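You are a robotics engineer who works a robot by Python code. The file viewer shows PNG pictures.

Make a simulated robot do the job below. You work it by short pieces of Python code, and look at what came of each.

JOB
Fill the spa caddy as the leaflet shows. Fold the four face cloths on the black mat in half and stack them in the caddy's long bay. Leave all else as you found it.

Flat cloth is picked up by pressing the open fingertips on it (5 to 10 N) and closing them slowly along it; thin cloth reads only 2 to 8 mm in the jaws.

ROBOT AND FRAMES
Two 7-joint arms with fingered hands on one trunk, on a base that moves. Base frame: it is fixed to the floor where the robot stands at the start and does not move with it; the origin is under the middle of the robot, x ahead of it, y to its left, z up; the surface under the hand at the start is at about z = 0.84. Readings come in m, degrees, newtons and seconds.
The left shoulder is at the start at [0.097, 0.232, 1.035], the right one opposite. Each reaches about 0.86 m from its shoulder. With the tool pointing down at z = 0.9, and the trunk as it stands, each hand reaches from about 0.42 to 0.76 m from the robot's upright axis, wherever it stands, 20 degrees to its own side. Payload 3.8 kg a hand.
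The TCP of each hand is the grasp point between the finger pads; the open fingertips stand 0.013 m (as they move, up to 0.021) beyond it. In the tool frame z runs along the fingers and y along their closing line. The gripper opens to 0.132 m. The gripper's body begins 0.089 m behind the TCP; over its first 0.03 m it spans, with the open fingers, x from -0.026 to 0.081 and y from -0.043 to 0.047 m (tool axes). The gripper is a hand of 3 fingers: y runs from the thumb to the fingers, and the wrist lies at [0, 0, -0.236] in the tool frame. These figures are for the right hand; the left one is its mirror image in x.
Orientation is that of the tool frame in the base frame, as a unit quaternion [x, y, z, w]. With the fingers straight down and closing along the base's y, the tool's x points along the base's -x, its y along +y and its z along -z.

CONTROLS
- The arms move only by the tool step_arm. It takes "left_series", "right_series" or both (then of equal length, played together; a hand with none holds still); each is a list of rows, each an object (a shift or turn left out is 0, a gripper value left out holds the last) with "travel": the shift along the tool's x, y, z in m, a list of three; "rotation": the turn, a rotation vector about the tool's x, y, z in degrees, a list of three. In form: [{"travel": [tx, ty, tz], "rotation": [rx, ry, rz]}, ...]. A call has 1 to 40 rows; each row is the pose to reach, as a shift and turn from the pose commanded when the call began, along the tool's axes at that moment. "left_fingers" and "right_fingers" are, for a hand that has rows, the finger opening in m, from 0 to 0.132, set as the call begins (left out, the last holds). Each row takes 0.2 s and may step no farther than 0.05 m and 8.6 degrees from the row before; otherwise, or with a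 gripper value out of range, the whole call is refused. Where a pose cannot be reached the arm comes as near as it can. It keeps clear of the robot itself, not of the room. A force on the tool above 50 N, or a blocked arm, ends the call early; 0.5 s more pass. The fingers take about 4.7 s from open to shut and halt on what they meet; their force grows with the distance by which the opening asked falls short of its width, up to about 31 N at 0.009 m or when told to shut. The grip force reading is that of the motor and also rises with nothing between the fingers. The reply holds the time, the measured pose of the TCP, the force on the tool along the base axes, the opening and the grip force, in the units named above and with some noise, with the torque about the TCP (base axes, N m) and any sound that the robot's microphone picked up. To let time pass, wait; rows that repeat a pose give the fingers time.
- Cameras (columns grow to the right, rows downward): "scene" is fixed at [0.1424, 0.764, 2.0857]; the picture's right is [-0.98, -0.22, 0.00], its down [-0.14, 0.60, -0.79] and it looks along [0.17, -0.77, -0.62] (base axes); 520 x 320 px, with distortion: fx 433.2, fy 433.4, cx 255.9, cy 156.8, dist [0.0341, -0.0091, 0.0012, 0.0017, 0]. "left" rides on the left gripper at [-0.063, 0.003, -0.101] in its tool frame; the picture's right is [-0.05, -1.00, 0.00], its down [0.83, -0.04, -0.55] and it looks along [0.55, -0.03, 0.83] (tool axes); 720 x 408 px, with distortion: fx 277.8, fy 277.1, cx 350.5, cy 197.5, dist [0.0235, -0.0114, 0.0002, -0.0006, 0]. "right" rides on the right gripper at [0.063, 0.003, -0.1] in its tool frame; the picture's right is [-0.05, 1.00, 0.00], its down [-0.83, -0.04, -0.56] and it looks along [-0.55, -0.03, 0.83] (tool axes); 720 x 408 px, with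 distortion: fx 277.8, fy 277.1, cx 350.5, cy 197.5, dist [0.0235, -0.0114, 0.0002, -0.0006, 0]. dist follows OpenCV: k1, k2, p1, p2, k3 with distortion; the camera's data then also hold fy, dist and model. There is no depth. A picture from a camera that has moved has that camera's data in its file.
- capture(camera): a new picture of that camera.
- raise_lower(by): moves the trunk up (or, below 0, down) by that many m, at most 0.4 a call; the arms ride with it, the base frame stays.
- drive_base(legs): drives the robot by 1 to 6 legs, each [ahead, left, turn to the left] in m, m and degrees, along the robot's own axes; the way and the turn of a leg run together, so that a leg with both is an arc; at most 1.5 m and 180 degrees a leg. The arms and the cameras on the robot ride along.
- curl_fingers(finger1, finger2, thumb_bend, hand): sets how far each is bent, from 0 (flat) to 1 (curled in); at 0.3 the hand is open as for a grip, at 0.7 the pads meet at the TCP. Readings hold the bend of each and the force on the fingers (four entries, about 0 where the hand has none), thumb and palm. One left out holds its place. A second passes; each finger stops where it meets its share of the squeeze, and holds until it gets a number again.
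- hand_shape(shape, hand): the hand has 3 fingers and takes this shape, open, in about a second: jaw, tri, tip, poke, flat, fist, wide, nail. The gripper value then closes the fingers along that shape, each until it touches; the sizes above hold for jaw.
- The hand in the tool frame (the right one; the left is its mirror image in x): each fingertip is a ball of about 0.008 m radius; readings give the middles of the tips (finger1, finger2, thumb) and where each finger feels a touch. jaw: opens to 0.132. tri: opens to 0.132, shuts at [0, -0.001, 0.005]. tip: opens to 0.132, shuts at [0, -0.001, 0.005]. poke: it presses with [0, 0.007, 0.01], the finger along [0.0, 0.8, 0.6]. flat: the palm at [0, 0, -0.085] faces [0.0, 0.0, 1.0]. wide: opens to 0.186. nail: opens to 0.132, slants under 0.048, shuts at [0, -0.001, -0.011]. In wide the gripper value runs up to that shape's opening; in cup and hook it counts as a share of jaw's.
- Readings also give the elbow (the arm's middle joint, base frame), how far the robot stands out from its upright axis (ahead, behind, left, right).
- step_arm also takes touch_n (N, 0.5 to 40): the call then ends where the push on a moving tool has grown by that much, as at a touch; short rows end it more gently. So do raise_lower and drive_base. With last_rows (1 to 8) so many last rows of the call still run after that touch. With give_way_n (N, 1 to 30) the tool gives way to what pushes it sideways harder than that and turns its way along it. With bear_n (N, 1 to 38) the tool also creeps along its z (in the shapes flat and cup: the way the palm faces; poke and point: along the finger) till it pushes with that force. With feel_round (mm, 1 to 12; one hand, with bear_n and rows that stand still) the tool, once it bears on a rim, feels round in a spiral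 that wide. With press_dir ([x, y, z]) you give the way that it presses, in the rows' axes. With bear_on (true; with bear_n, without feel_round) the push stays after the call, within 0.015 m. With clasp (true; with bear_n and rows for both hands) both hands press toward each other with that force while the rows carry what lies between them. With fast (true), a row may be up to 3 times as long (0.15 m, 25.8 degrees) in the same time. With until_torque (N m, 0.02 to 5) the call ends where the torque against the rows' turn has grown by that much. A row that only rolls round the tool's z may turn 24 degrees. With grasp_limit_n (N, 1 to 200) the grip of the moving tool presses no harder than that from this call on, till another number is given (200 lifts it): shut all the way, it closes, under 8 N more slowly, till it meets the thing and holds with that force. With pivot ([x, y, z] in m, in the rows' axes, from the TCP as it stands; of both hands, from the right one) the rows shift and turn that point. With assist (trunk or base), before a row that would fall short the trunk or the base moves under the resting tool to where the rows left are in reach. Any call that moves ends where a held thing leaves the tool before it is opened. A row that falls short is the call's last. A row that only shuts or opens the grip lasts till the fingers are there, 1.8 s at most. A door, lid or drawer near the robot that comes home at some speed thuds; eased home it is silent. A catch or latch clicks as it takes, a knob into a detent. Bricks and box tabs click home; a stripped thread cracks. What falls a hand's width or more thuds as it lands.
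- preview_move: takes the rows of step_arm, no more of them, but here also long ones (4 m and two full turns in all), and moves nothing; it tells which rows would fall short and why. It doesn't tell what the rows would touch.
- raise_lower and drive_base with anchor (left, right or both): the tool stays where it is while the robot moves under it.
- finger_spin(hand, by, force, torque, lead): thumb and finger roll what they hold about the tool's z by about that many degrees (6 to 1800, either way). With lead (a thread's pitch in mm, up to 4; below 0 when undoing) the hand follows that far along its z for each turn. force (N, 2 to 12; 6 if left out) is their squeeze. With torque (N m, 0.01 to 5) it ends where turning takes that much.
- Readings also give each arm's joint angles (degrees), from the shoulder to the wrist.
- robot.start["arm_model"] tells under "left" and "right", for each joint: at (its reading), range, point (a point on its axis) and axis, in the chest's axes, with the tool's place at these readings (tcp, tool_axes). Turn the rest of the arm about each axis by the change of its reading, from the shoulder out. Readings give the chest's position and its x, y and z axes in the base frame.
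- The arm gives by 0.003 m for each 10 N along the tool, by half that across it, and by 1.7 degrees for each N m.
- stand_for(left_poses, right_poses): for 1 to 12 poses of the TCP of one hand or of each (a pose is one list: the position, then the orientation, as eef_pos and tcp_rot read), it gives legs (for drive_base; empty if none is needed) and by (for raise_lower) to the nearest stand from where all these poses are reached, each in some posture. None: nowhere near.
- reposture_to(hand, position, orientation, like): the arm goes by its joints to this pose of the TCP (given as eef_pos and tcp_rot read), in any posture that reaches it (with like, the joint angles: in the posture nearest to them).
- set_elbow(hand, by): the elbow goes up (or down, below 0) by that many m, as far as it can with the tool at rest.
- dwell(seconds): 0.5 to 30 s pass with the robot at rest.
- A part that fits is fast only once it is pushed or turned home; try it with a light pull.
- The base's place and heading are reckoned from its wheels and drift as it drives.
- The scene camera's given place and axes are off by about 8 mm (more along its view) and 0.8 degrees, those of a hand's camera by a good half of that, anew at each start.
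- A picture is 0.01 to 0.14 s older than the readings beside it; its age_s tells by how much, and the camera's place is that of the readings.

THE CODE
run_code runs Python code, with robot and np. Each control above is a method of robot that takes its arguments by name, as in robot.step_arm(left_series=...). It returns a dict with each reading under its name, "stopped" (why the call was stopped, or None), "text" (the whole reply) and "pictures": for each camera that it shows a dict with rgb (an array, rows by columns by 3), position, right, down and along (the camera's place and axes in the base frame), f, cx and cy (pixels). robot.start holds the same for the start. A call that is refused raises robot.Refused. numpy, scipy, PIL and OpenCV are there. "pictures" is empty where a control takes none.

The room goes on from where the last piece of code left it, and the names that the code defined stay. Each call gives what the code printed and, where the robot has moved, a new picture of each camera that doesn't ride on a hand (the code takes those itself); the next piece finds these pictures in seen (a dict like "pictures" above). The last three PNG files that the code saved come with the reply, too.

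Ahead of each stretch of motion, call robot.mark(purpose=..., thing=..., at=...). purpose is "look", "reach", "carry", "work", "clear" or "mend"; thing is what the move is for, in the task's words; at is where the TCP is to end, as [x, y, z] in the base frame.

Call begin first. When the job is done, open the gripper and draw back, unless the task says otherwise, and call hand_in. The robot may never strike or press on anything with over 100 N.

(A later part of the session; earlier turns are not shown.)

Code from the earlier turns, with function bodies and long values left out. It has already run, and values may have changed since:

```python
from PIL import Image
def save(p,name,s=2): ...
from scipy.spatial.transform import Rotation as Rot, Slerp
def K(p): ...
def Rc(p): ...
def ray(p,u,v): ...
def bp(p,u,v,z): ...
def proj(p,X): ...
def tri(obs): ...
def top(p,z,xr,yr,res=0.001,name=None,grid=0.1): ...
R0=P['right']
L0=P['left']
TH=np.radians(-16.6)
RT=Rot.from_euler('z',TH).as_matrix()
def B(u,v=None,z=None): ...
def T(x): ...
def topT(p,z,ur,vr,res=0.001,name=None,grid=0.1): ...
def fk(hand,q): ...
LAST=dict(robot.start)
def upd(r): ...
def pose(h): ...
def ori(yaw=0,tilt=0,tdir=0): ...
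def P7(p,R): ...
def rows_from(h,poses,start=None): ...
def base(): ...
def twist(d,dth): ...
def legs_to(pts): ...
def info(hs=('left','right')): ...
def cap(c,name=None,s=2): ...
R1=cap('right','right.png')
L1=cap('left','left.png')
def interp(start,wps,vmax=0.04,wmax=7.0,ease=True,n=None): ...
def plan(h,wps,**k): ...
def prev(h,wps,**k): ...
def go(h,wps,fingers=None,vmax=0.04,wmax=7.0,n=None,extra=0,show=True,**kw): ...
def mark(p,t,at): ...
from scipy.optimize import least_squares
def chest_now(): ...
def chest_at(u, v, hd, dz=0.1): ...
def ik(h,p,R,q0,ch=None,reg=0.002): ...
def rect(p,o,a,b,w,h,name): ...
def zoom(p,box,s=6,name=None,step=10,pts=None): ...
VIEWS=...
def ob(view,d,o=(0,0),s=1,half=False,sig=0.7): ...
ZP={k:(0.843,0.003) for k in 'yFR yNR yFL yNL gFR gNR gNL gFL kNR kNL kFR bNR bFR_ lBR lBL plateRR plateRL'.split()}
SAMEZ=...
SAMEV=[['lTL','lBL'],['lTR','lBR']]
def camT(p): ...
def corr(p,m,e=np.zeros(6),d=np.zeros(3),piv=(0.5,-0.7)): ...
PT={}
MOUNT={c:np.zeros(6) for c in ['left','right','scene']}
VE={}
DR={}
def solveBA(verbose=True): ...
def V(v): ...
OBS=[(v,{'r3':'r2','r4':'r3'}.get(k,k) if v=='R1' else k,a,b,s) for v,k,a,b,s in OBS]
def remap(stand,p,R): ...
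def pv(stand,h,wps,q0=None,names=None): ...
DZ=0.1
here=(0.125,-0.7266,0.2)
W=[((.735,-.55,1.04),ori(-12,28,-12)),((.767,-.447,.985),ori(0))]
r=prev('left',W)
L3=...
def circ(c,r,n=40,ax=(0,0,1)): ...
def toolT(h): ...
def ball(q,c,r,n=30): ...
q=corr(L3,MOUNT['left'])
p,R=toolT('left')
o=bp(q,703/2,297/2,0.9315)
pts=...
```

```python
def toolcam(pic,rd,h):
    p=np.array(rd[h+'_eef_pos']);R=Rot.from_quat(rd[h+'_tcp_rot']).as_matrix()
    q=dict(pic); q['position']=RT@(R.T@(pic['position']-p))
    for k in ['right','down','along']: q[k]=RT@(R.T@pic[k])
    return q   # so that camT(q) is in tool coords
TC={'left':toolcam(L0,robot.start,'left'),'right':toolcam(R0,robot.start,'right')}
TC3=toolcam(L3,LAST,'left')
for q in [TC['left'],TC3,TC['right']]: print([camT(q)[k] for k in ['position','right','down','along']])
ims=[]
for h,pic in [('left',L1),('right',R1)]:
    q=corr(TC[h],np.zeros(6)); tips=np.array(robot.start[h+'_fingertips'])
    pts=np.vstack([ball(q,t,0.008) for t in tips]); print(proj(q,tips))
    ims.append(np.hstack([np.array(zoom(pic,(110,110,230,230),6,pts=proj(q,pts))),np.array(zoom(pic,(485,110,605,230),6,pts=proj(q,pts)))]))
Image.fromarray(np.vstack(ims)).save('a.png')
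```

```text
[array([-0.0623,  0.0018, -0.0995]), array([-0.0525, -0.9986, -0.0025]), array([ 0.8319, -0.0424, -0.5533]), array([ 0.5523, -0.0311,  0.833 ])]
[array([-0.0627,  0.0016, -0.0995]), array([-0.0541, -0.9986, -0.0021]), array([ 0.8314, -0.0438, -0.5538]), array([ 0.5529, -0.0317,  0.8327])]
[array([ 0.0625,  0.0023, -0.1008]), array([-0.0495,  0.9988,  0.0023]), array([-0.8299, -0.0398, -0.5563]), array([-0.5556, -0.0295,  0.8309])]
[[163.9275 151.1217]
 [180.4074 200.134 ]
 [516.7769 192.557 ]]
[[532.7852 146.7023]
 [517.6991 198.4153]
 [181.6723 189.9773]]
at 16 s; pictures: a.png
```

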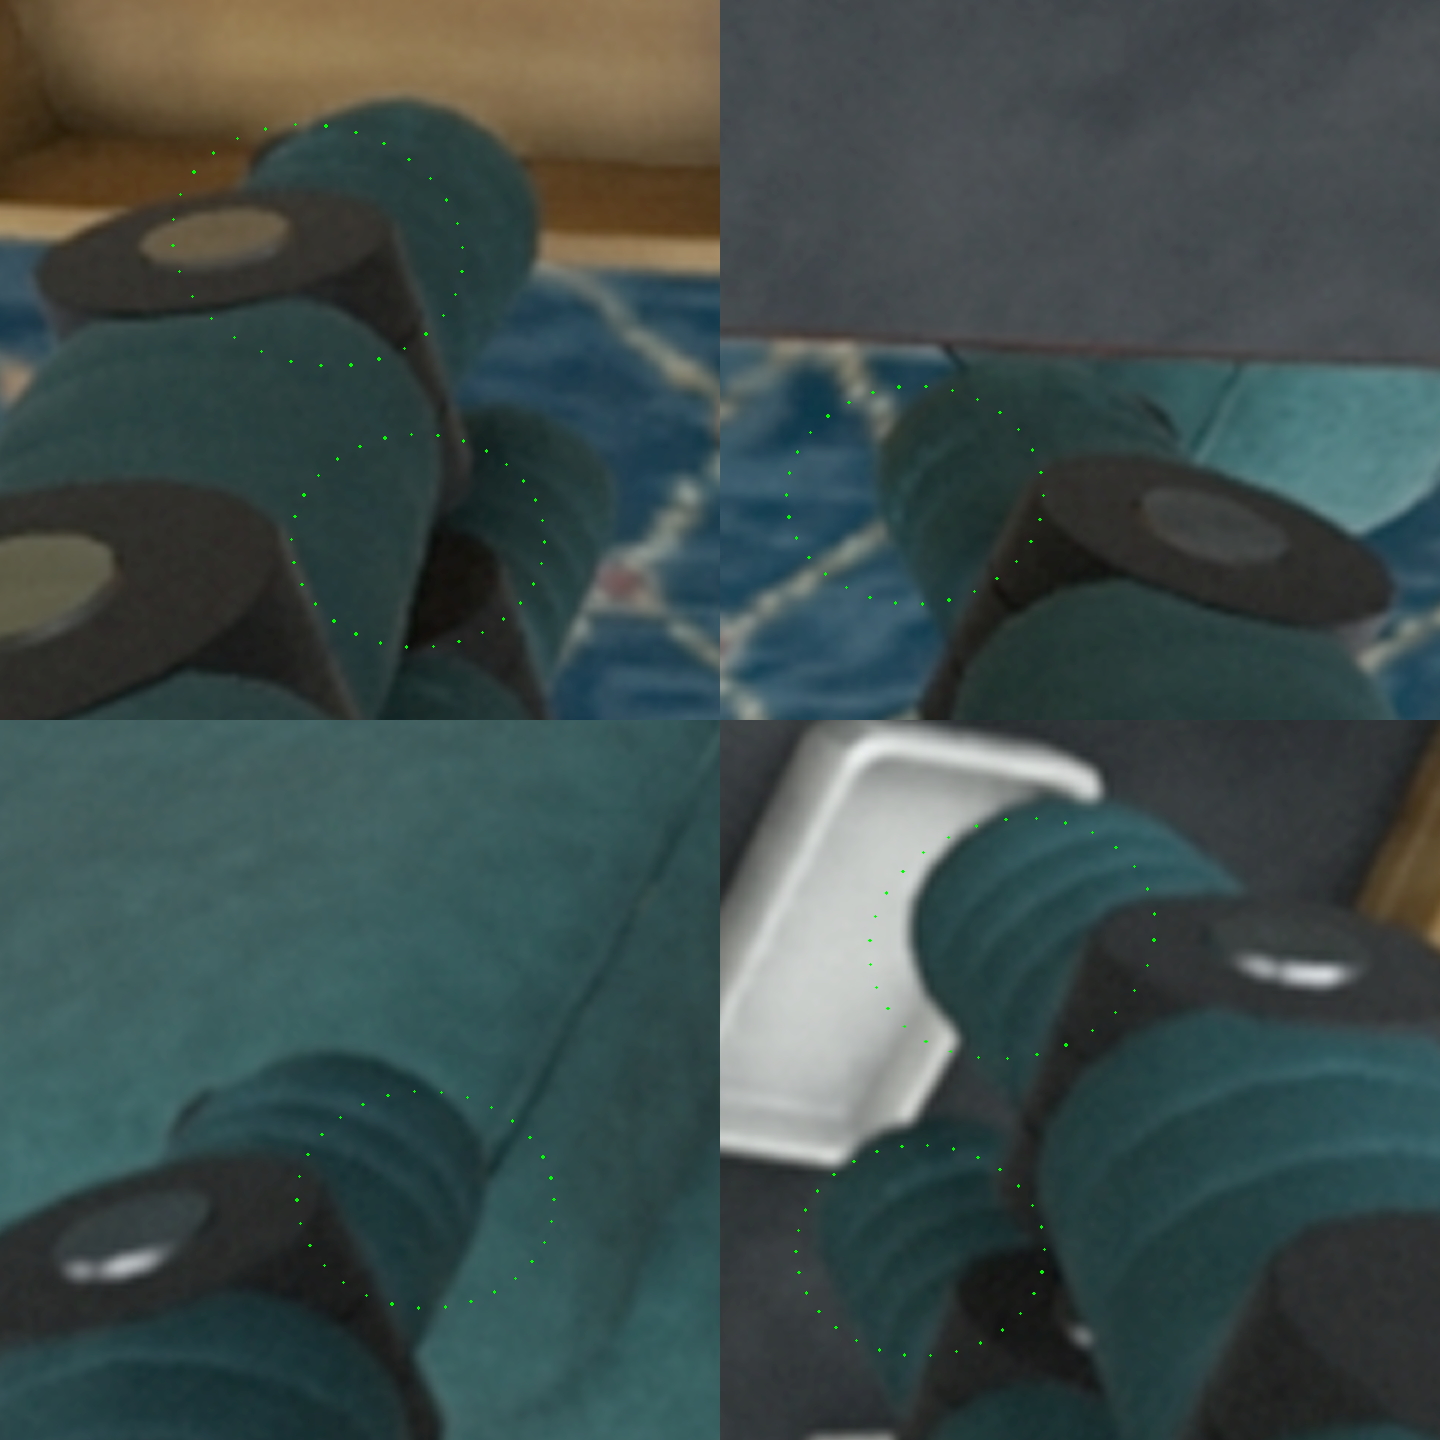

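```python
TIPOBS=[]
for h,offs in [('left',[(12.8,-4),(12,-4.5),(15,-4)]),('right',[(8,-3),(5,-4),(-12,-6)])]:
    tips=np.array(robot.start[h+'_fingertips']); uv=proj(corr(TC[h],np.zeros(6)),tips)+offs
    for t,u in zip(tips,uv): TIPOBS.append((h,t,u))
for t,u in zip(np.array(LAST['left_fingertips']),[(282.5,152.5),(287.3,199.2),(438.2,183.8)]): TIPOBS.append(('left',t,np.array(u)))
EXTRA=[]
def solveBA(verbose=True):
    names=sorted({o[1] for o in OBS}); vs=list(VIEWS); stands=sorted({v[2] for v in VIEWS.values()}-{1})
    for n in names:
        if n not in PT:
            o=[o for o in OBS if o[1]==n][0]; PT[n]=bp(camT(VIEWS[o[0]][0]),o[2],o[3],0.86)
    x0=np.concatenate([PT[n] for n in names]+[MOUNT[c] for c in MOUNT]+[VE.get(v,np.zeros(6)) for v in vs]+[DR.get(s,np.zeros(3)) for s in stands])
    def unpack(x):
        i=3*len(names); pt=dict(zip(names,x[:i].reshape(-1,3))); mo=dict(zip(MOUNT,x[i:i+18].reshape(3,6))); i+=18
        ve=dict(zip(vs,x[i:i+6*len(vs)].reshape(-1,6))); i+=6*len(vs); dr=dict(zip(stands,x[i:].reshape(-1,3))); dr[1]=np.zeros(3)
        return pt,mo,ve,dr
    byv={v:[o for o in OBS if o[0]==v] for v in vs}
    uvs={v:np.array([[o[2],o[3],o[4]] for o in byv[v]]) for v in vs}
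    def f(x,det=False):
        pt,mo,ve,dr=unpack(x); r=[]; D=[]
        for v in vs:
            if not byv[v]: continue
            p,c,s=VIEWS[v]; q=corr(p,mo[c],ve[v],dr[s]); e=proj(q,[pt[o[1]] for o in byv[v]])-uvs[v][:,:2]
            r.append((e/uvs[v][:,2:]).ravel()); D+=[(v,o[1],ee.round(1)) for o,ee in zip(byv[v],e) if np.abs(ee).max()>1.8*o[4]]
        for h in ['left','right']:
            o=[t for t in TIPOBS if t[0]==h]; e=proj(corr(TC[h],mo[h]),[t[1] for t in o])-np.array([t[2] for t in o]); r.append((e/[1.5,3]).ravel())
            if det: D.append((h,e.round(1).tolist()))
        if det: return D
        for c in mo: r.append(mo[c]/(np.array([.008,.008,.012,.014,.014,.014]) if c=='scene' else np.array([.004,.004,.007,.007,.007,.007])))
        for v in vs: r.append(ve[v]/np.array([.002,.002,.002,.003,.003,.003]))
        for s in stands: r.append(dr[s]/[.02,.02,.02])
        r.append([(pt[n][2]-z)/sg for n,(z,sg) in ZP.items() if n in pt])
        r.append([(pt[n][2]-0.87)/0.2 for n in names])
        for g in SAMEZ:
            g=[n for n in g if n in pt]; r.append([(pt[n][2]-pt[g[0]][2])/0.0005 for n in g[1:]])
        for g in SAMEV: r.append([(pt[g[0]][1]-pt[g[1]][1])/0.003])
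        return np.concatenate(r)
    s=least_squares(f,x0,loss='soft_l1',f_scale=2,x_scale=0.003,max_nfev=30)
    pt,mo,ve,dr=unpack(s.x); PT.update(pt); MOUNT.update(mo); VE.update(ve); DR.update(dr)
    if verbose:
        print('cost',s.cost); print(f(s.x,True))
        for c in mo: print(c,mo[c][:3]*1000,np.degrees(mo[c][3:]))
        for v in ve: print(v,(ve[v][:3]*1000).round(1),np.degrees(ve[v][3:]).round(2))
        print(dr)
for k in ZP: ZP[k]=(ZP[k][0],0.02)
solveBA()
q=corr(L3,MOUNT['left']); p,R=toolT('left')
zc=PT['orange'][2]+q['position'][2]-V('L3')['position'][2]
o=bp(q,703/2,297/2,zc); print('orange',o,PT['orange'],'tcp',p)
for n in ['r1','r2','r3','r4','j1','j2','cRL','divR','red','blue','purple','gNR','lBL']: print(n,PT[n])
```

```text
cost 57.20057700395419
[('S', 'divR', array([-0.6,  0.9])), ('S', 'divF', array([0.9, 0.1])), ('S', 'gNL', array([-1.2, -0.2])), ('S', 'tFR', array([-0.4, -1.1])), ('L3', 'divR', array([ 1.3, -0.2])), ('left', [[1.4, 0.1], [0.7, 1.4], [0.5, 0.6], [-1.2, -2.7], [-1.5, -0.1], [-0.5, 2.7]]), ('right', [[-0.0, -3.0], [0.8, 1.3], [-0.6, 1.0]])]
left [-5.7205  2.2228  0.8973] [ 0.3719 -0.1479  0.022 ]
right [0.4741 1.2938 6.4156] [-0.1255  0.304  -0.2703]
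scene [-1.0087 -0.31   -8.3037] [-0.3413  0.2639 -0.8983]
S [-0.1 -0.  -0.2] [-0.02  0.01 -0.04]
R0 [-0.3 -0.3  2.9] [ 0.08 -0.01  0.06]
L0 [-0.2  0.4  1.4] [-0.03 -0.02 -0.  ]
R1 [-0.1  1.5  2.6] [-0.12  0.04 -0.07]
L1 [-1.1  0.9  0.3] [-0.06  0.01  0.06]
L2 [ 2.9 -1.9 -6.8] [ 0.16  0.26 -0.01]
L3 [-0.5 -1.   0.3] [ 0.04 -0.31 -0.06]
{0: array([ 0.0003, -0.0007,  0.0048]), 1: array([0., 0., 0.])}
orange [ 0.7625 -0.4443  0.9354] [ 0.7633 -0.4427  0.9345] tcp [ 0.7659 -0.4473  0.9834]
r1 [ 0.6658 -0.6751  0.8696]
r2 [ 0.6672 -0.7307  0.8697]
r3 [ 0.6678 -0.7848  0.8695]
r4 [ 0.6686 -0.8395  0.8696]
j1 [ 0.6006 -0.7081  0.8634]
j2 [ 0.5981 -0.8036  0.8634]
cRL [ 0.711  -0.4567  0.8911]
divR [ 0.7112 -0.6402  0.891 ]
red [ 1.0167 -0.6329  0.9345]
blue [ 0.7461 -1.1596  0.9342]
purple [ 0.5208 -0.9203  0.9345]
gNR [ 0.6791 -0.4073  0.846 ]
lBL [ 0.7574 -0.543   0.8448]
at 16 s; pictures: none, as the robot has not moved
```

```python
CMD={}
def close(h,limit=8,to=0.0,n=3,**kw):
    z=dict(travel=[0,0,0],rotation=[0,0,0])
    r=upd(robot.step_arm(**{h+'_series':[z]*n,h+'_fingers':to},grasp_limit_n=limit,**kw)); info([h]); print('   tips',LAST[h+'_fingertips'],LAST[h+'_finger forces']); return r
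go('left',[((.7628,-.446,.96),ori(0)),((.7628,-.446,.927),ori(0))],fingers=0.036,vmax=0.02)
L4a=cap('left')
r=close('left',8,n=1); print(r['text'])
L4=cap('left')
Image.fromarray(np.hstack([np.array(zoom(L4a,(270,20,470,260),4)),np.array(zoom(L4,(270,20,470,260),4))])).save('a.png')
```

```text
t 17.3 baseT [ 0.1249 -0.7267] 0.2 stopped None
left T [ 0.7632 -0.4458  0.9269] z [ 0. -0. -1.] y [ 0.  1. -0.] gap 0.0361 gf 0.0 F [-0.1, 0.2, 0.0] q [100.1, 53.6, -63.5, 57.6, -93.2, 95.8, -64.4]
t 19.0 baseT [ 0.1249 -0.7267] 0.2 stopped None
left T [ 0.7632 -0.4458  0.9276] z [ 0. -0. -1.] y [ 0.  1. -0.] gap 0.0124 gf 5.8 F [0.0, 0.2, 1.0] q [100.1, 53.7, -63.5, 57.6, -93.2, 95.8, -64.4]
   tips [[-0.0112, 0.0144, 0.005], [0.0117, 0.0172, 0.0058], [0.0, -0.0131, 0.0043]] [2.1, 3.6, 0.0, 0.1, 5.2, 0.1]
time: 19.0
left_eef_pos: [0.604, -0.6452, 0.9276]
left_tcp_rot: [0.145, 0.989, -0.001, 0.0]
left_contact_force: [0.0, 0.2, 1.0]
left_mean force: [-0.04, 0.15, 0.26]
left_wrist_torque: [0.0, 0.0, 0.0]
left_finger_gap: 0.0124
left_grasp_force: 5.8
left_shape: jaw
left_bend: [0.66, 0.64, 0.67]
left_finger forces: [2.1, 3.6, 0.0, 0.1, 5.2, 0.1]
left_fingertips: [[-0.0112, 0.0144, 0.005], [0.0117, 0.0172, 0.0058], [0.0, -0.0131, 0.0043]]
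left_touch: [[-0.0052, 0.0116, 0.009], [0.008, 0.0135, 0.0073], [0.0009, -0.0063, 0.0043]]
left_joint angles: [100.1, 53.7, -63.5, 57.6, -93.2, 95.8, -64.4]
left_elbow: [0.365, -0.467, 1.1351]
right_eef_pos: [0.1189, -1.3018, 1.1183]
right_tcp_rot: [0.144, 0.99, -0.002, 0.005]
right_contact_force: [-0.2, 0.0, 0.2]
right_mean force: [-0.15, 0.01, 0.31]
right_wrist_torque: [-0.01, -0.02, -0.01]
right_finger_gap: 0.1319
right_grasp_force: 0.1
right_shape: jaw
right_bend: [0.3, 0.3, 0.3]
right_finger forces: [0.0, 0.0, 0.1, 0.0, 0.0, 0.0]
right_fingertips: [[0.0129, 0.0737, 0.0052], [-0.0122, 0.0745, 0.0047], [0.0002, -0.0757, 0.0037]]
right_joint angles: [-27.3, 107.7, 75.5, 92.7, 109.0, -113.7, -72.8]
right_elbow: [-0.151, -1.2771, 1.224]
left joints allow a turn about the tool's z of: [100.0, -230.0]
trunk travel left (down, up): [-0.42, 0.062]
robot x, y, heading: [-0.0879, -0.7321, -16.4]
stands out: [0.73, 0.28, 0.44, 0.61]
chest position: [-0.065, -0.7358, 1.1221]
chest axes: [[0.8949, -0.2674, -0.3573], [0.2863, 0.9581, 0.0], [0.3423, -0.1023, 0.934]]
at 19 s; pictures: scene, a.png
```

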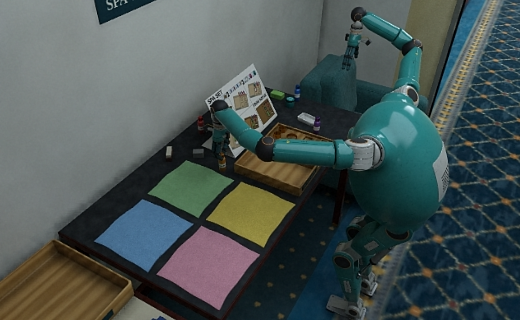

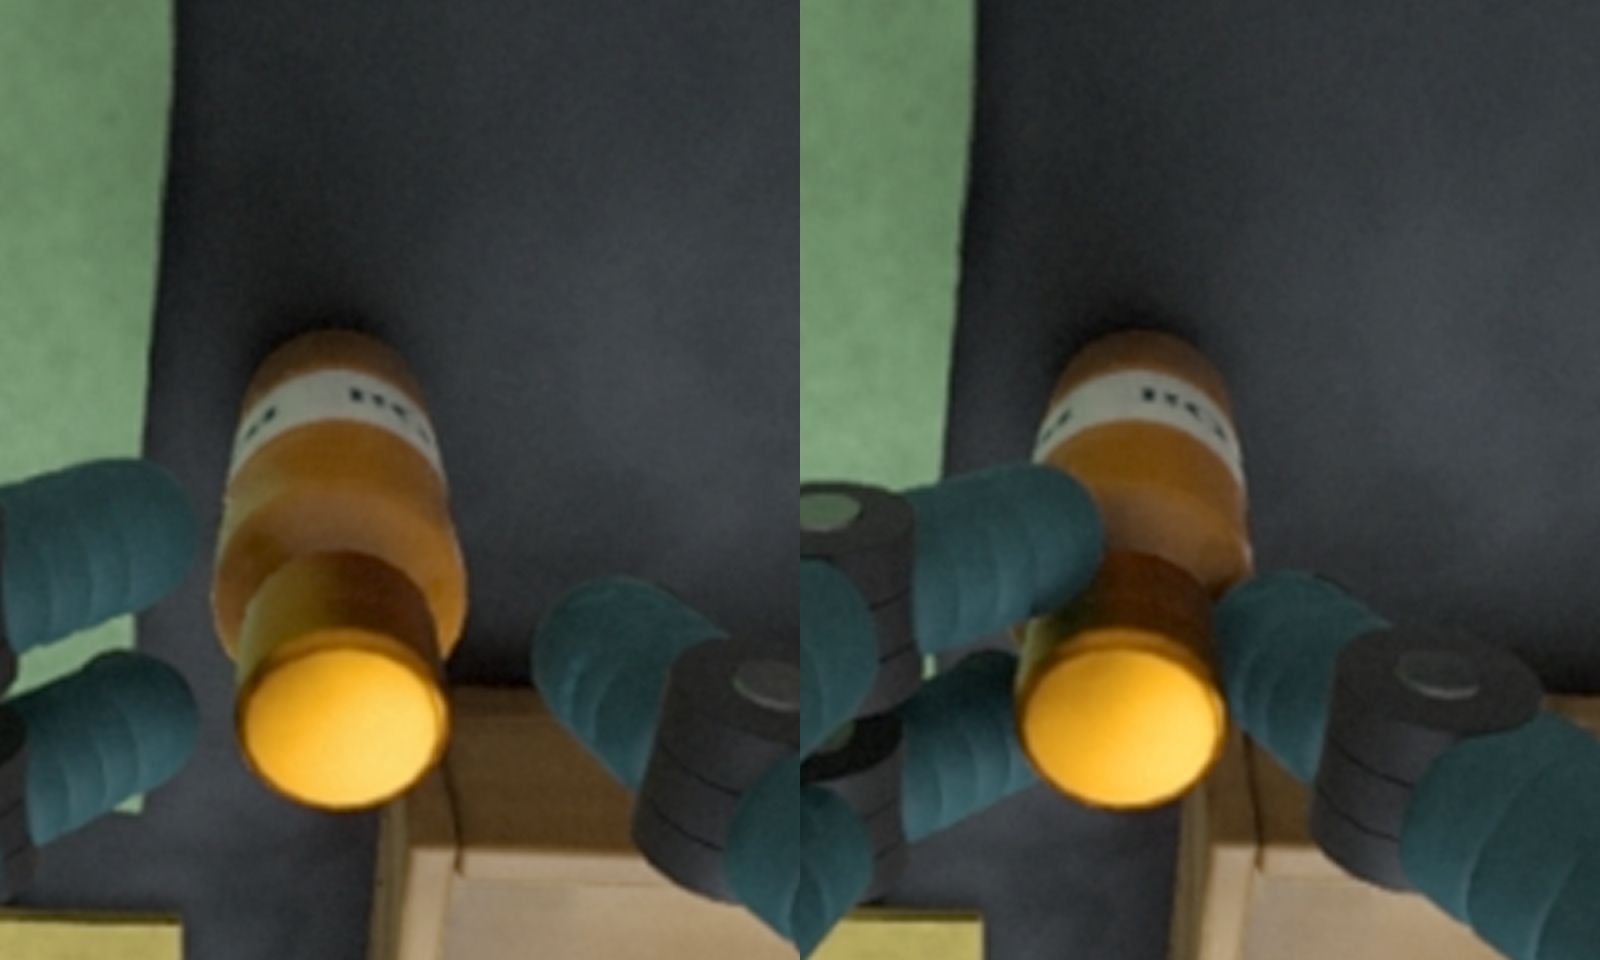

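```python
W=[((.762,-.448,1.0),ori(0)),((.70,-.60,1.005),ori(0)),((.667,-.676,.995),ori(0)),((.6665,-.676,.964),ori(0))]
mark('carry','orange bottle',(.666,-.676,.933)); go('left',W,vmax=0.03)
L5=cap('left'); zoom(L5,(0,0,720,408),2,'left.png'); print(LAST['left_fingertips'])
q=corr(L5,MOUNT['left']); p,R=toolT('left')
pts=np.vstack([circ(PT[n],r) for n in ['r1','r2','r3'] for r in (0.0195,)]+[circ(p-[0,0,0.083],0.015)])
zoom(L5,(270,40,510,200),6,'a.png',pts=proj(q,pts))
```

```text
t 22.3 baseT [ 0.1249 -0.7267] 0.2 stopped None
left T [ 0.6661 -0.6769  0.9626] z [-0.  0. -1.] y [0. 1. 0.] gap 0.0124 gf 8.1 F [0.3, -0.1, -0.6] q [109.6, 40.5, -67.4, 80.4, -87.1, 97.6, -26.0]
    left_touch: [[-0.006, 0.0117, 0.0071], [0.0073, 0.0129, 0.0065], [0.0003, -0.0064, 0.0031]]
[[-0.0125, 0.014, 0.0055], [0.0116, 0.0175, 0.0064], [0.0, -0.0131, 0.0043]]
at 22 s; pictures: scene, left.png, a.png
```

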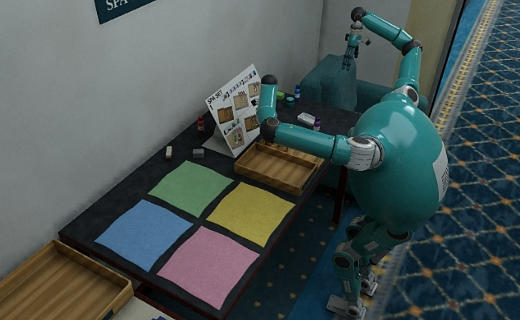

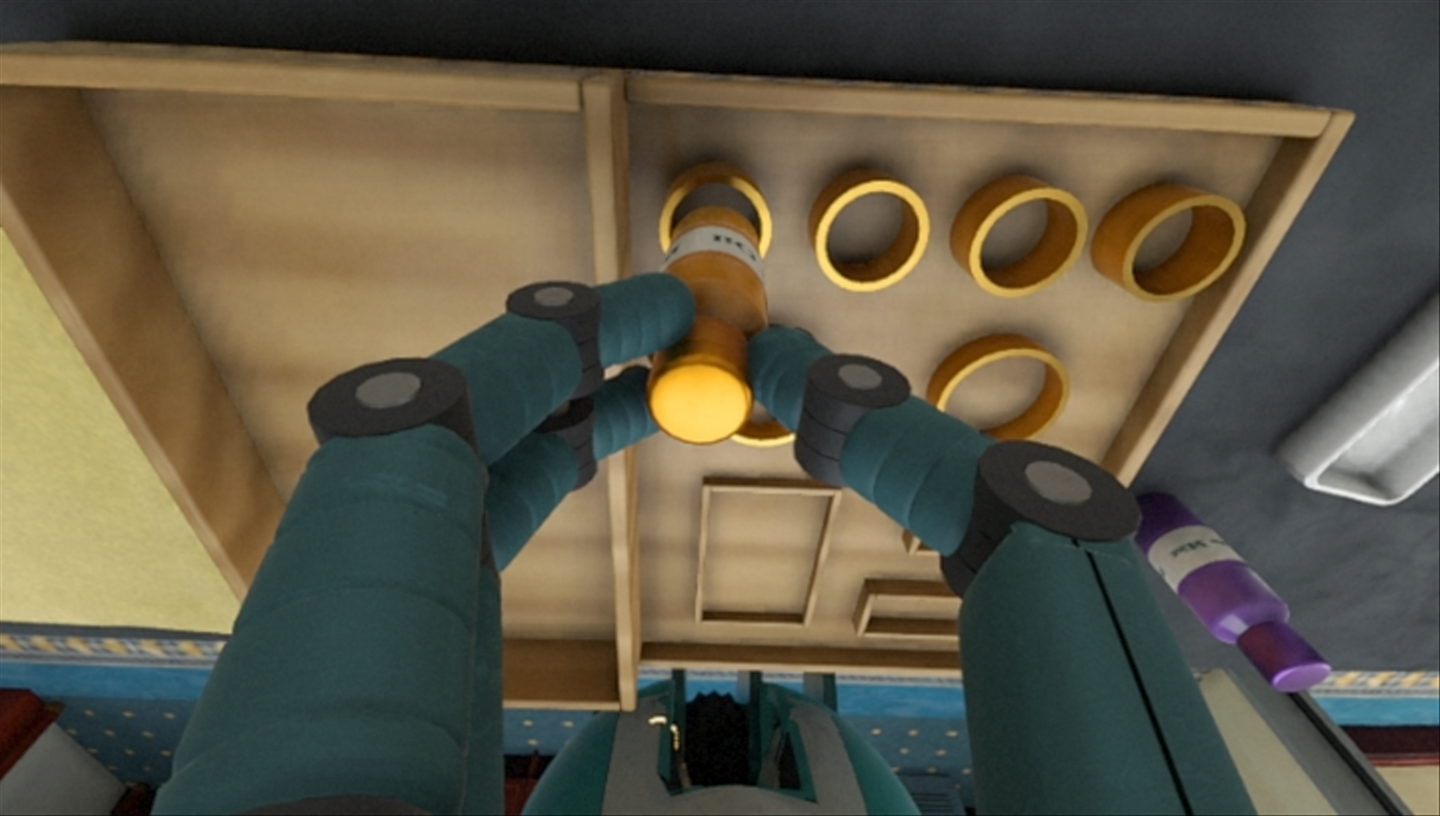

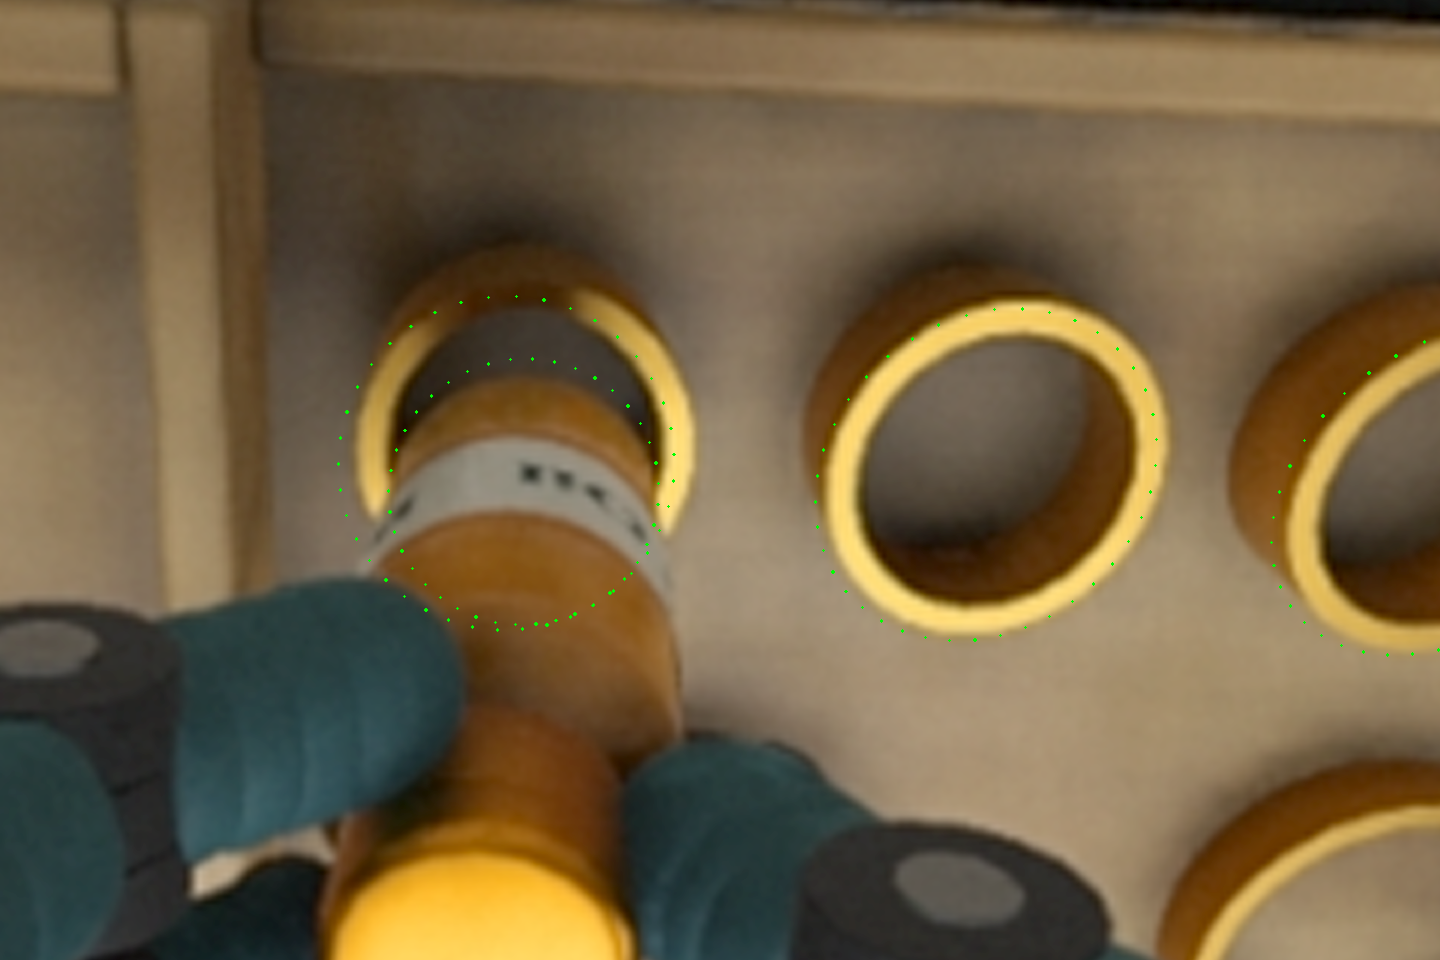

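```python
go('left',[((.6688,-.6772,.957),ori(0)),((.6688,-.6772,.929),ori(0))],vmax=0.005,touch_n=3)
print(LAST['text'][:200])
L6=cap('left'); zoom(L6,(270,40,510,200),6,'a.png')
```

```text
t 24.4 baseT [ 0.1249 -0.7267] 0.2 stopped stopped in row 8 (left hand): the force on the tool changed by as much as was asked; the commanded pose now lies on the row's line, as far along as the tool got
left T [ 0.6692 -0.6768  0.937 ] z [-0.  0. -1.] y [-0.01  1.    0.  ] gap 0.0132 gf 8.2 F [0.1, 0.1, 0.4] q [107.5, 39.9, -68.5, 80.2, -88.9, 95.5, -25.9]
    left_touch: [[-0.0058, 0.0113, 0.0073], [0.0077, 0.0134, 0.0078], [0.0003, -0.0076, 0.0039]]
    stopped in row 8 (left hand): the force on the tool changed by as much as was asked; the commanded pose now lies on the row's line, as far along as the tool got
time: 24.4
left_eef_pos: [0.448, -0.8398, 0.937]
left_tcp_rot: [0.141, 0.99, 0.002, 0.0]
left_contact_force: [0.1, 0.1, 0.4]
left_wrist_torque: [-0.01, 0.0, 0.0]
left_finger_gap: 0.0132
left_grasp_for
at 24 s; pictures: scene, a.png
```

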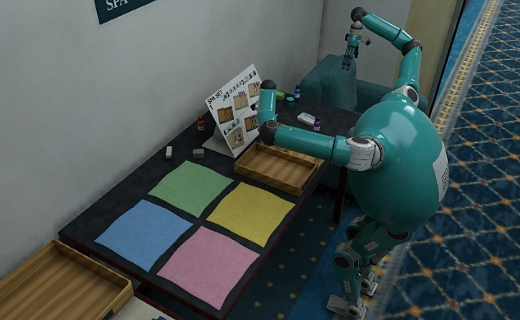

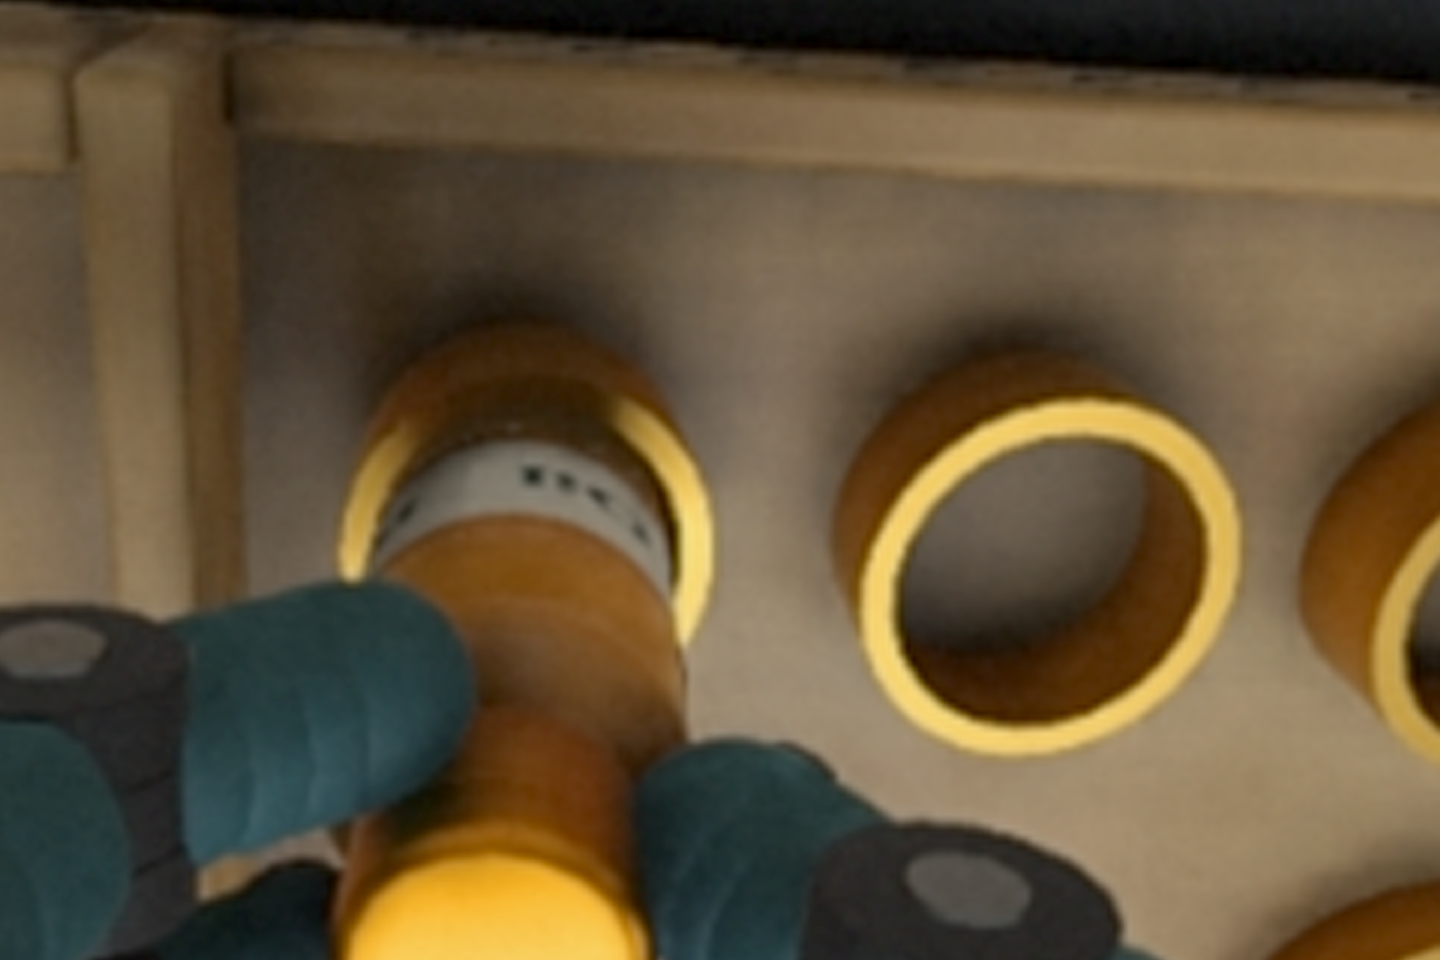

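```python
SL=(0.19,-0.50,-30)
def rel(stand,p,R):
    P_,R_=remap(stand,p,R); return (T(P_),R_)
look=((.82,-.42,1.06),ori(-45,55,-45))
seq=[((.669,-.677,1.0),ori(0)),rel(SL,*look)]
print(seq[1][0])
rest=[((.95,-.50,1.0),ori(-60,55,-60)),((1.017,-.633,.90),ori(-60,55,-60)),((.95,-.50,1.0),ori(-60,55,-60)),((.78,-.47,1.04),ori(-55,55,-55)),((.70,-.62,1.04),ori(-52,55,-52)),((.668,-.785,1.0),ori(-50,55,-50)),((.668,-.785,.91),ori(-50,55,-50))]
full=seq+[rel(SL,*w) for w in rest]
print(robot.preview_move(left_series=rows_from('left',[(B(p),R) for p,R in full]))['text'])
for tl in (45,65,75):
    rest2=[(p,ori(a,tl,a)) for (p,_),a in zip(rest,[-60,-60,-60,-55,-52,-50,-50])]
    print(tl,robot.preview_move(left_series=rows_from('left',[(B(p),R) for p,R in seq+[rel(SL,*w) for w in rest2]]))['text'].split('\n')[0])
VIEWS['L5']=(L5,'left',1)
ob('L5',dict(r1=(525,452),r2=(996,466)),(270,40),6,sig=0.5)
ob('L5',dict(r3=(1028,242),r4=(1184,248),j2=(1005,396),cRR=(1355,114),dNR=(1390,505),purple=(1301,677),divF=(622,711),dfFL=(703,484),dfFR=(842,489),dfNL=(696,622),dfNR=(808,627),bNL=(858,637),bFL=(866,590)),s=2,sig=0.8)
ob('L1',dict(dfFL=(540,39),dfFR=(668,45),dfNL=(558,243),dfNR=(665,247),bNL=(710,256),bFL=(712,191),bNR=(843,261),pFR=(857,46)),s=2,half=True,sig=0.8)
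OBS=[(v,'brNR' if (k=='bNR' and v=='L1') else k,a,b,s) for v,k,a,b,s in OBS]
SAMEZ[4]+=['dfFL','dfFR','dfNL','dfNR','bNL','bFL','brNR','pFR']
ZP={k:v for k,v in ZP.items()}
solveBA()
for n in sorted(PT): print(n,PT[n],end='; ')
```

```text
[ 0.6292 -0.3407  1.06  ]
every row is in reach
left fingertips at the last pose, as now bent (base frame): [[0.46, -0.891, 0.918], [0.452, -0.881, 0.897], [0.438, -0.91, 0.908]]
45 every row is in reach
65 left hand would fall short: row 7, 9 (row 7: joint 4 at its end (1 is at the shoulder); short by 0.032 m and 1.0 degrees; another posture of the arm reaches the last pose; with assist the robot looks for a place from which the rows are in reach)
75 left hand would fall short: row 8, 9 (row 8: joint 1, 2 at its end (1 is at the shoulder); short by 0.093 m and 1.0 degrees; another posture of the arm reaches the last pose; with assist the robot looks for a place from which the rows are in reach)
cost 74.38095206974778
[('S', 'gNL', array([-1.2, -0.1])), ('S', 'tFR', array([-0.5, -1.1])), ('R1', 'j2', array([-1.1,  2.2])), ('L3', 'divR', array([ 2. , -0.1])), ('left', [[1.3, -0.5], [0.4, 1.1], [0.5, 1.2], [-0.9, -3.0], [-1.6, -0.1], [-0.3, 3.0]]), ('right', [[-0.1, -3.2], [0.8, 1.1], [-0.6, 0.9]])]
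left [-6.0935  2.6122  1.0394] [ 0.5677  0.0039 -0.1346]
right [0.9827 1.2798 6.4066] [-0.1587  0.1257 -0.2645]
scene [-0.9489 -0.0138 -8.8963] [-0.3189  0.2425 -0.9072]
S [-0.1 -0.  -0.2] [-0.01  0.01 -0.04]
R0 [-0.2 -0.2  3.1] [ 0.08 -0.    0.04]
L0 [-0.2  0.5  1.5] [-0.04 -0.03  0.02]
R1 [-0.   1.9  2.2] [-0.13  0.   -0.06]
L1 [-0.7  0.7  0.4] [-0.05 -0.03  0.16]
L2 [ 2.4 -2.1 -4.2] [0.07 0.34 0.03]
L3 [-0.7 -1.5 -0.5] [-0.01 -0.32 -0.06]
L5 [-0.2  1.4  1. ] [ 0.15  0.05 -0.24]
{0: array([-0.    , -0.0004,  0.0061]), 1: array([0., 0., 0.])}
bFL [ 0.4687 -0.7761  0.8595]; bFR [ 0.469  -0.8624  0.8598]; bFR_ [ 0.9411 -0.1175  0.8455]; bNL [ 0.4275 -0.7789  0.8598]; bNR [ 0.6786 -0.1144  0.8454]; blue [ 0.7472 -1.1606  0.9342]; brNR [ 0.4293 -0.8654  0.8595]; cFL [ 0.3939 -0.4601  0.8904]; cRL [ 0.7116 -0.4567  0.8907]; cRR [ 0.7143 -0.878   0.8636]; dNR [ 0.5491 -1.0193  0.8579]; dfFL [ 0.5414 -0.6802  0.8595]; dfFR [ 0.5424 -0.7481  0.8595]; dfNL [ 0.432  -0.6813  0.8594]; dfNR [ 0.4326 -0.7487  0.8595]; divF [ 0.3952 -0.6431  0.8909]; divR [ 0.7123 -0.6415  0.8905]; gFL [ 0.9441 -0.1529  0.8456]; gFR [ 0.9447 -0.412   0.8456]; gNL [ 0.6817 -0.146   0.8457]; gNR [ 0.6796 -0.4072  0.8455]; j1 [ 0.6016 -0.7087  0.863 ]; j2 [ 0.6008 -0.8046  0.863 ]; kFR [ 0.6476 -0.1205  0.8454]; kNL [0.3863 0.1471 0.8456]; kNR [ 0.3839 -0.1144  0.8455]; lBL [ 0.7586 -0.5431  0.8445]; lBR [ 0.7631 -0.9648  0.8444]; lTL [ 0.9143 -0.5423  1.1014]; lTR [ 0.9179 -0.9655  1.1015]; orange [ 0.7639 -0.4425  0.9344]; pFL [ 0.5477 -0.7895  0.8595]; pFR [ 0.5474 -0.8496  0.8595]; pNL [ 0.5041 -0.7917  0.8592]; pNR [ 0.5033 -0.8505  0.8595]; pink [ 1.0478 -1.1304  0.8878]; plateRL [ 0.9486 -0.5373  0.8444]; plateRR [ 0.9598 -0.9625  0.8444]; purple [ 0.5218 -0.9207  0.9344]; r1 [ 0.6672 -0.6767  0.869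 ]; r2 [ 0.6687 -0.7316  0.8691]; r3 [ 0.6693 -0.786   0.8689]; r4 [ 0.6702 -0.8408  0.8689]; red [ 1.0178 -0.6324  0.9344]; tFR [ 0.3774 -1.2041  0.8443]; tRR [ 1.1057 -1.2076  0.8444]; teal [ 0.7514 -1.0838  0.8878]; yFL [ 0.6502 -0.1531  0.8456]; yFR [ 0.649  -0.4148  0.8456]; yNL [ 0.3884 -0.149   0.8456]; yNR [ 0.3864 -0.4093  0.8455];
at 24 s; pictures: scene
```

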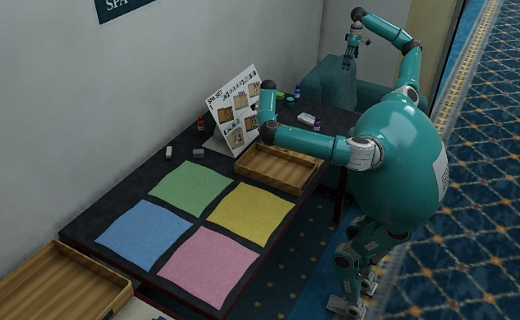

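```python
Z=dict(travel=[0.,0.,0.],rotation=[0.,0.,0.])
def report(r,hs):
    info(hs)
    for l in r['text'].split('\n'):
        if any(w in l for w in ['short','sound','heard']) : print('   ',l)
def go(h,wps,fingers=None,vmax=0.04,wmax=7.0,n=None,extra=0,wait=0,pre=None,**kw):
    rows=[Z]*wait; s0=pose(h); s=s0
    poses=[]
    if pre is not None:   # slow straight first part
        poses=interp(s,[(B(p),R) for p,R in pre],vmax=0.018,wmax=wmax); s=poses[-1]
    if wps: poses+=interp(s,[(B(p),R) for p,R in wps],vmax=vmax,wmax=wmax,n=n)
    rows=rows+rows_from(h,poses,s0); rows+=[rows[-1]]*extra
    t=robot.preview_move(**{h+'_series':rows})['text']
    if 'would fall short' in t and not kw.pop('force',False): raise RuntimeError(t)
    a={h+'_series':rows}
    if fingers is not None: a[h+'_fingers']=fingers
    r=upd(robot.step_arm(**a,**kw)); report(r,[h]); return r
look=((.82,-.42,1.06),ori(-45,50,-45))
mark('clear','orange bottle',rel(SL,*look)[0])
go('left',[((.669,-.677,1.0),ori(0)),rel(SL,*look)],fingers=0.052,wait=3,vmax=0.035)
mark('reach','red bottle',look[0])
lg=legs_to([SL]); print(lg)
r=upd(robot.drive_base(legs=lg)); report(r,['left','right'])
L7=cap('left'); zoom(L7,(0,0,720,408),2,'left.png')
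```

```text
t 29.3 baseT [ 0.1249 -0.7267] 0.2 stopped None
left T [ 0.6299 -0.3393  1.0585] z [ 0.75 -0.2  -0.64] y [ 0.26  0.97 -0.01] gap 0.0508 gf 0.0 F [-0.2, -0.1, -0.2] q [84.1, 122.9, -63.4, 125.5, -85.0, 31.0, -69.0]
[[0.004657450447120121, 0.23856472251051242, -30.200000000000003]]
t 32.1 baseT [ 0.1831 -0.4929] -30.0 stopped None
left T [ 0.8187 -0.4147  1.0582] z [ 0.54 -0.54 -0.64] y [ 0.7   0.71 -0.01] gap 0.0508 gf 0.1 F [-0.2, 0.1, -0.1] q [84.1, 122.9, -63.3, 125.5, -85.1, 31.2, -68.8]
right T [ 0.2572 -1.0994  1.1181] z [ 0.01 -0.01 -1.  ] y [0.5  0.87 0.  ] gap 0.1319 gf 0.1 F [-0.2, 0.4, 0.0] q [-27.2, 107.6, 75.6, 92.7, 109.0, -113.8, -72.8]
at 32 s; pictures: scene, left.png
```

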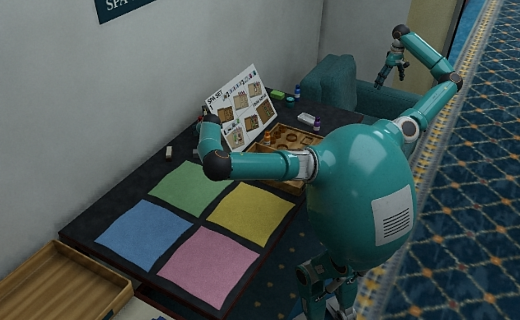

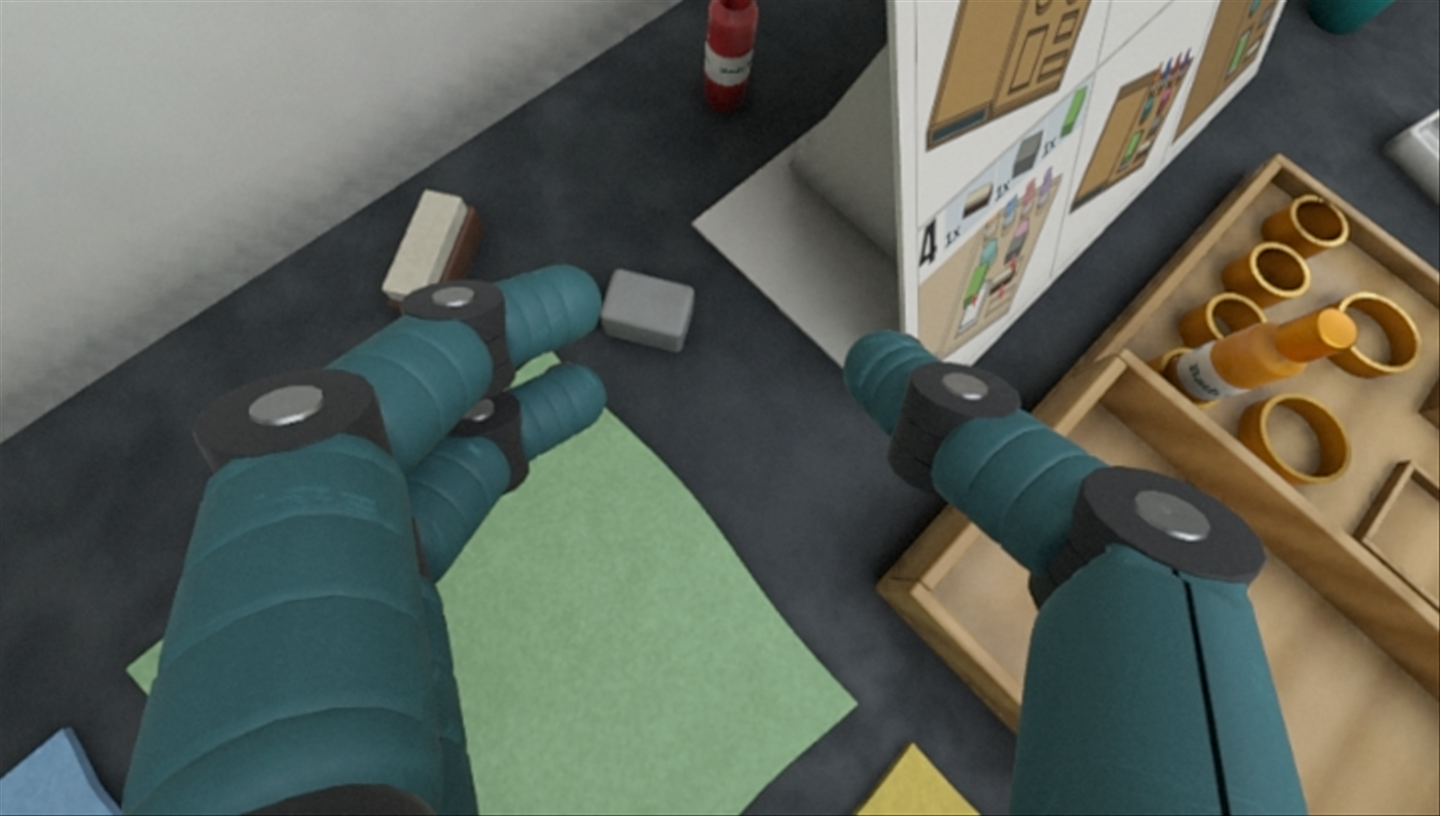

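```python
VIEWS['L7']=(L7,'left',2)
ob('L7',dict(plateRL=(692,222),gNR=(858,706),yFR=(913,742),gFR=(553,351),gFL=(126,668),cRR=(1280,153),r4=(1320,220),r3=(1280,269),j2=(1378,330),j1=(1305,436),divR=(1124,350),dfFL=(1404,461)),s=2,sig=0.8)
SAMEZ[1]=['j1','j2']
solveBA()
q=V('L7')
print('red base',bp(q,726/2,96/2,0.8445),'prop',bp(q,790/2,163/2,0.846),bp(q,893/2,255/2,0.846))
for n in ['red','plateRL','lBL','lTL','r3']: print(n,PT[n])
def topV(q,z,ur,vr,res=0.0005,name='a.png',grid=0.05): return top(q,z,ur,vr,res,name,grid)
topV(q,0.87,(0.85,1.12),(-0.70,-0.33),0.0003)
qs=V('S'); topV(qs,0.87,(0.85,1.12),(-0.70,-0.33),0.0003,'b.png')
```

```text
cost 207.73767607857192
[('S', 'divF', array([ 1., -0.])), ('S', 'gNL', array([-1.2, -0.1])), ('S', 'tFR', array([-0.6, -1.2])), ('R1', 'j2', array([-1.3,  1.8])), ('L1', 'pNL', array([ 1.5, -0.9])), ('L3', 'divR', array([ 1.8, -0.2])), ('L5', 'j2', array([-1.5,  1.1])), ('L5', 'dfFL', array([1.5, 0.7])), ('L7', 'dfFL', array([-14.9,  36.7])), ('left', [[1.3, -0.6], [0.4, 1.0], [0.5, 1.0], [-1.0, -3.1], [-1.6, -0.2], [-0.3, 2.9]]), ('right', [[-0.2, -3.5], [0.8, 0.9], [-0.6, 1.0]])]
left [-6.046   2.8275  1.0597] [ 0.6446 -0.0127 -0.126 ]
right [0.9398 1.4613 6.4145] [-0.0906  0.1381 -0.217 ]
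scene [-0.63    0.7912 -9.5982] [-0.2872  0.2327 -0.8659]
S [-0.   0.  -0.2] [-0.01  0.01 -0.04]
R0 [-0.4  0.   2.7] [ 0.05 -0.    0.05]
L0 [-0.3  0.5  1.6] [-0.04 -0.04  0.02]
R1 [0.3 2.2 2.4] [-0.09  0.01 -0.05]
L1 [-0.1  0.8  0.3] [-0.08 -0.08  0.18]
L2 [ 2.6 -1.9 -4.6] [0.05 0.34 0.02]
L3 [-1.1 -1.5 -0.9] [-0.03 -0.32 -0.03]
L5 [-0.1  1.6  1.1] [ 0.03  0.08 -0.32]
L7 [-0.   0.3  0.8] [0.19 0.03 0.01]
{0: array([-0.0004,  0.0004,  0.0054]), 2: array([-0.0034,  0.0016, -0.0045]), 1: array([0., 0., 0.])}
red base [ 1.0149 -0.6313  0.8445] prop [ 0.9421 -0.6238  0.846 ] [ 0.8446 -0.6232  0.846 ]
red [ 1.0178 -0.6323  0.9349]
plateRL [ 0.9524 -0.54    0.8445]
lBL [ 0.7586 -0.5429  0.8446]
lTL [ 0.9142 -0.542   1.1018]
r3 [ 0.669 -0.786  0.869]
at 32 s; pictures: a.png, b.png
```

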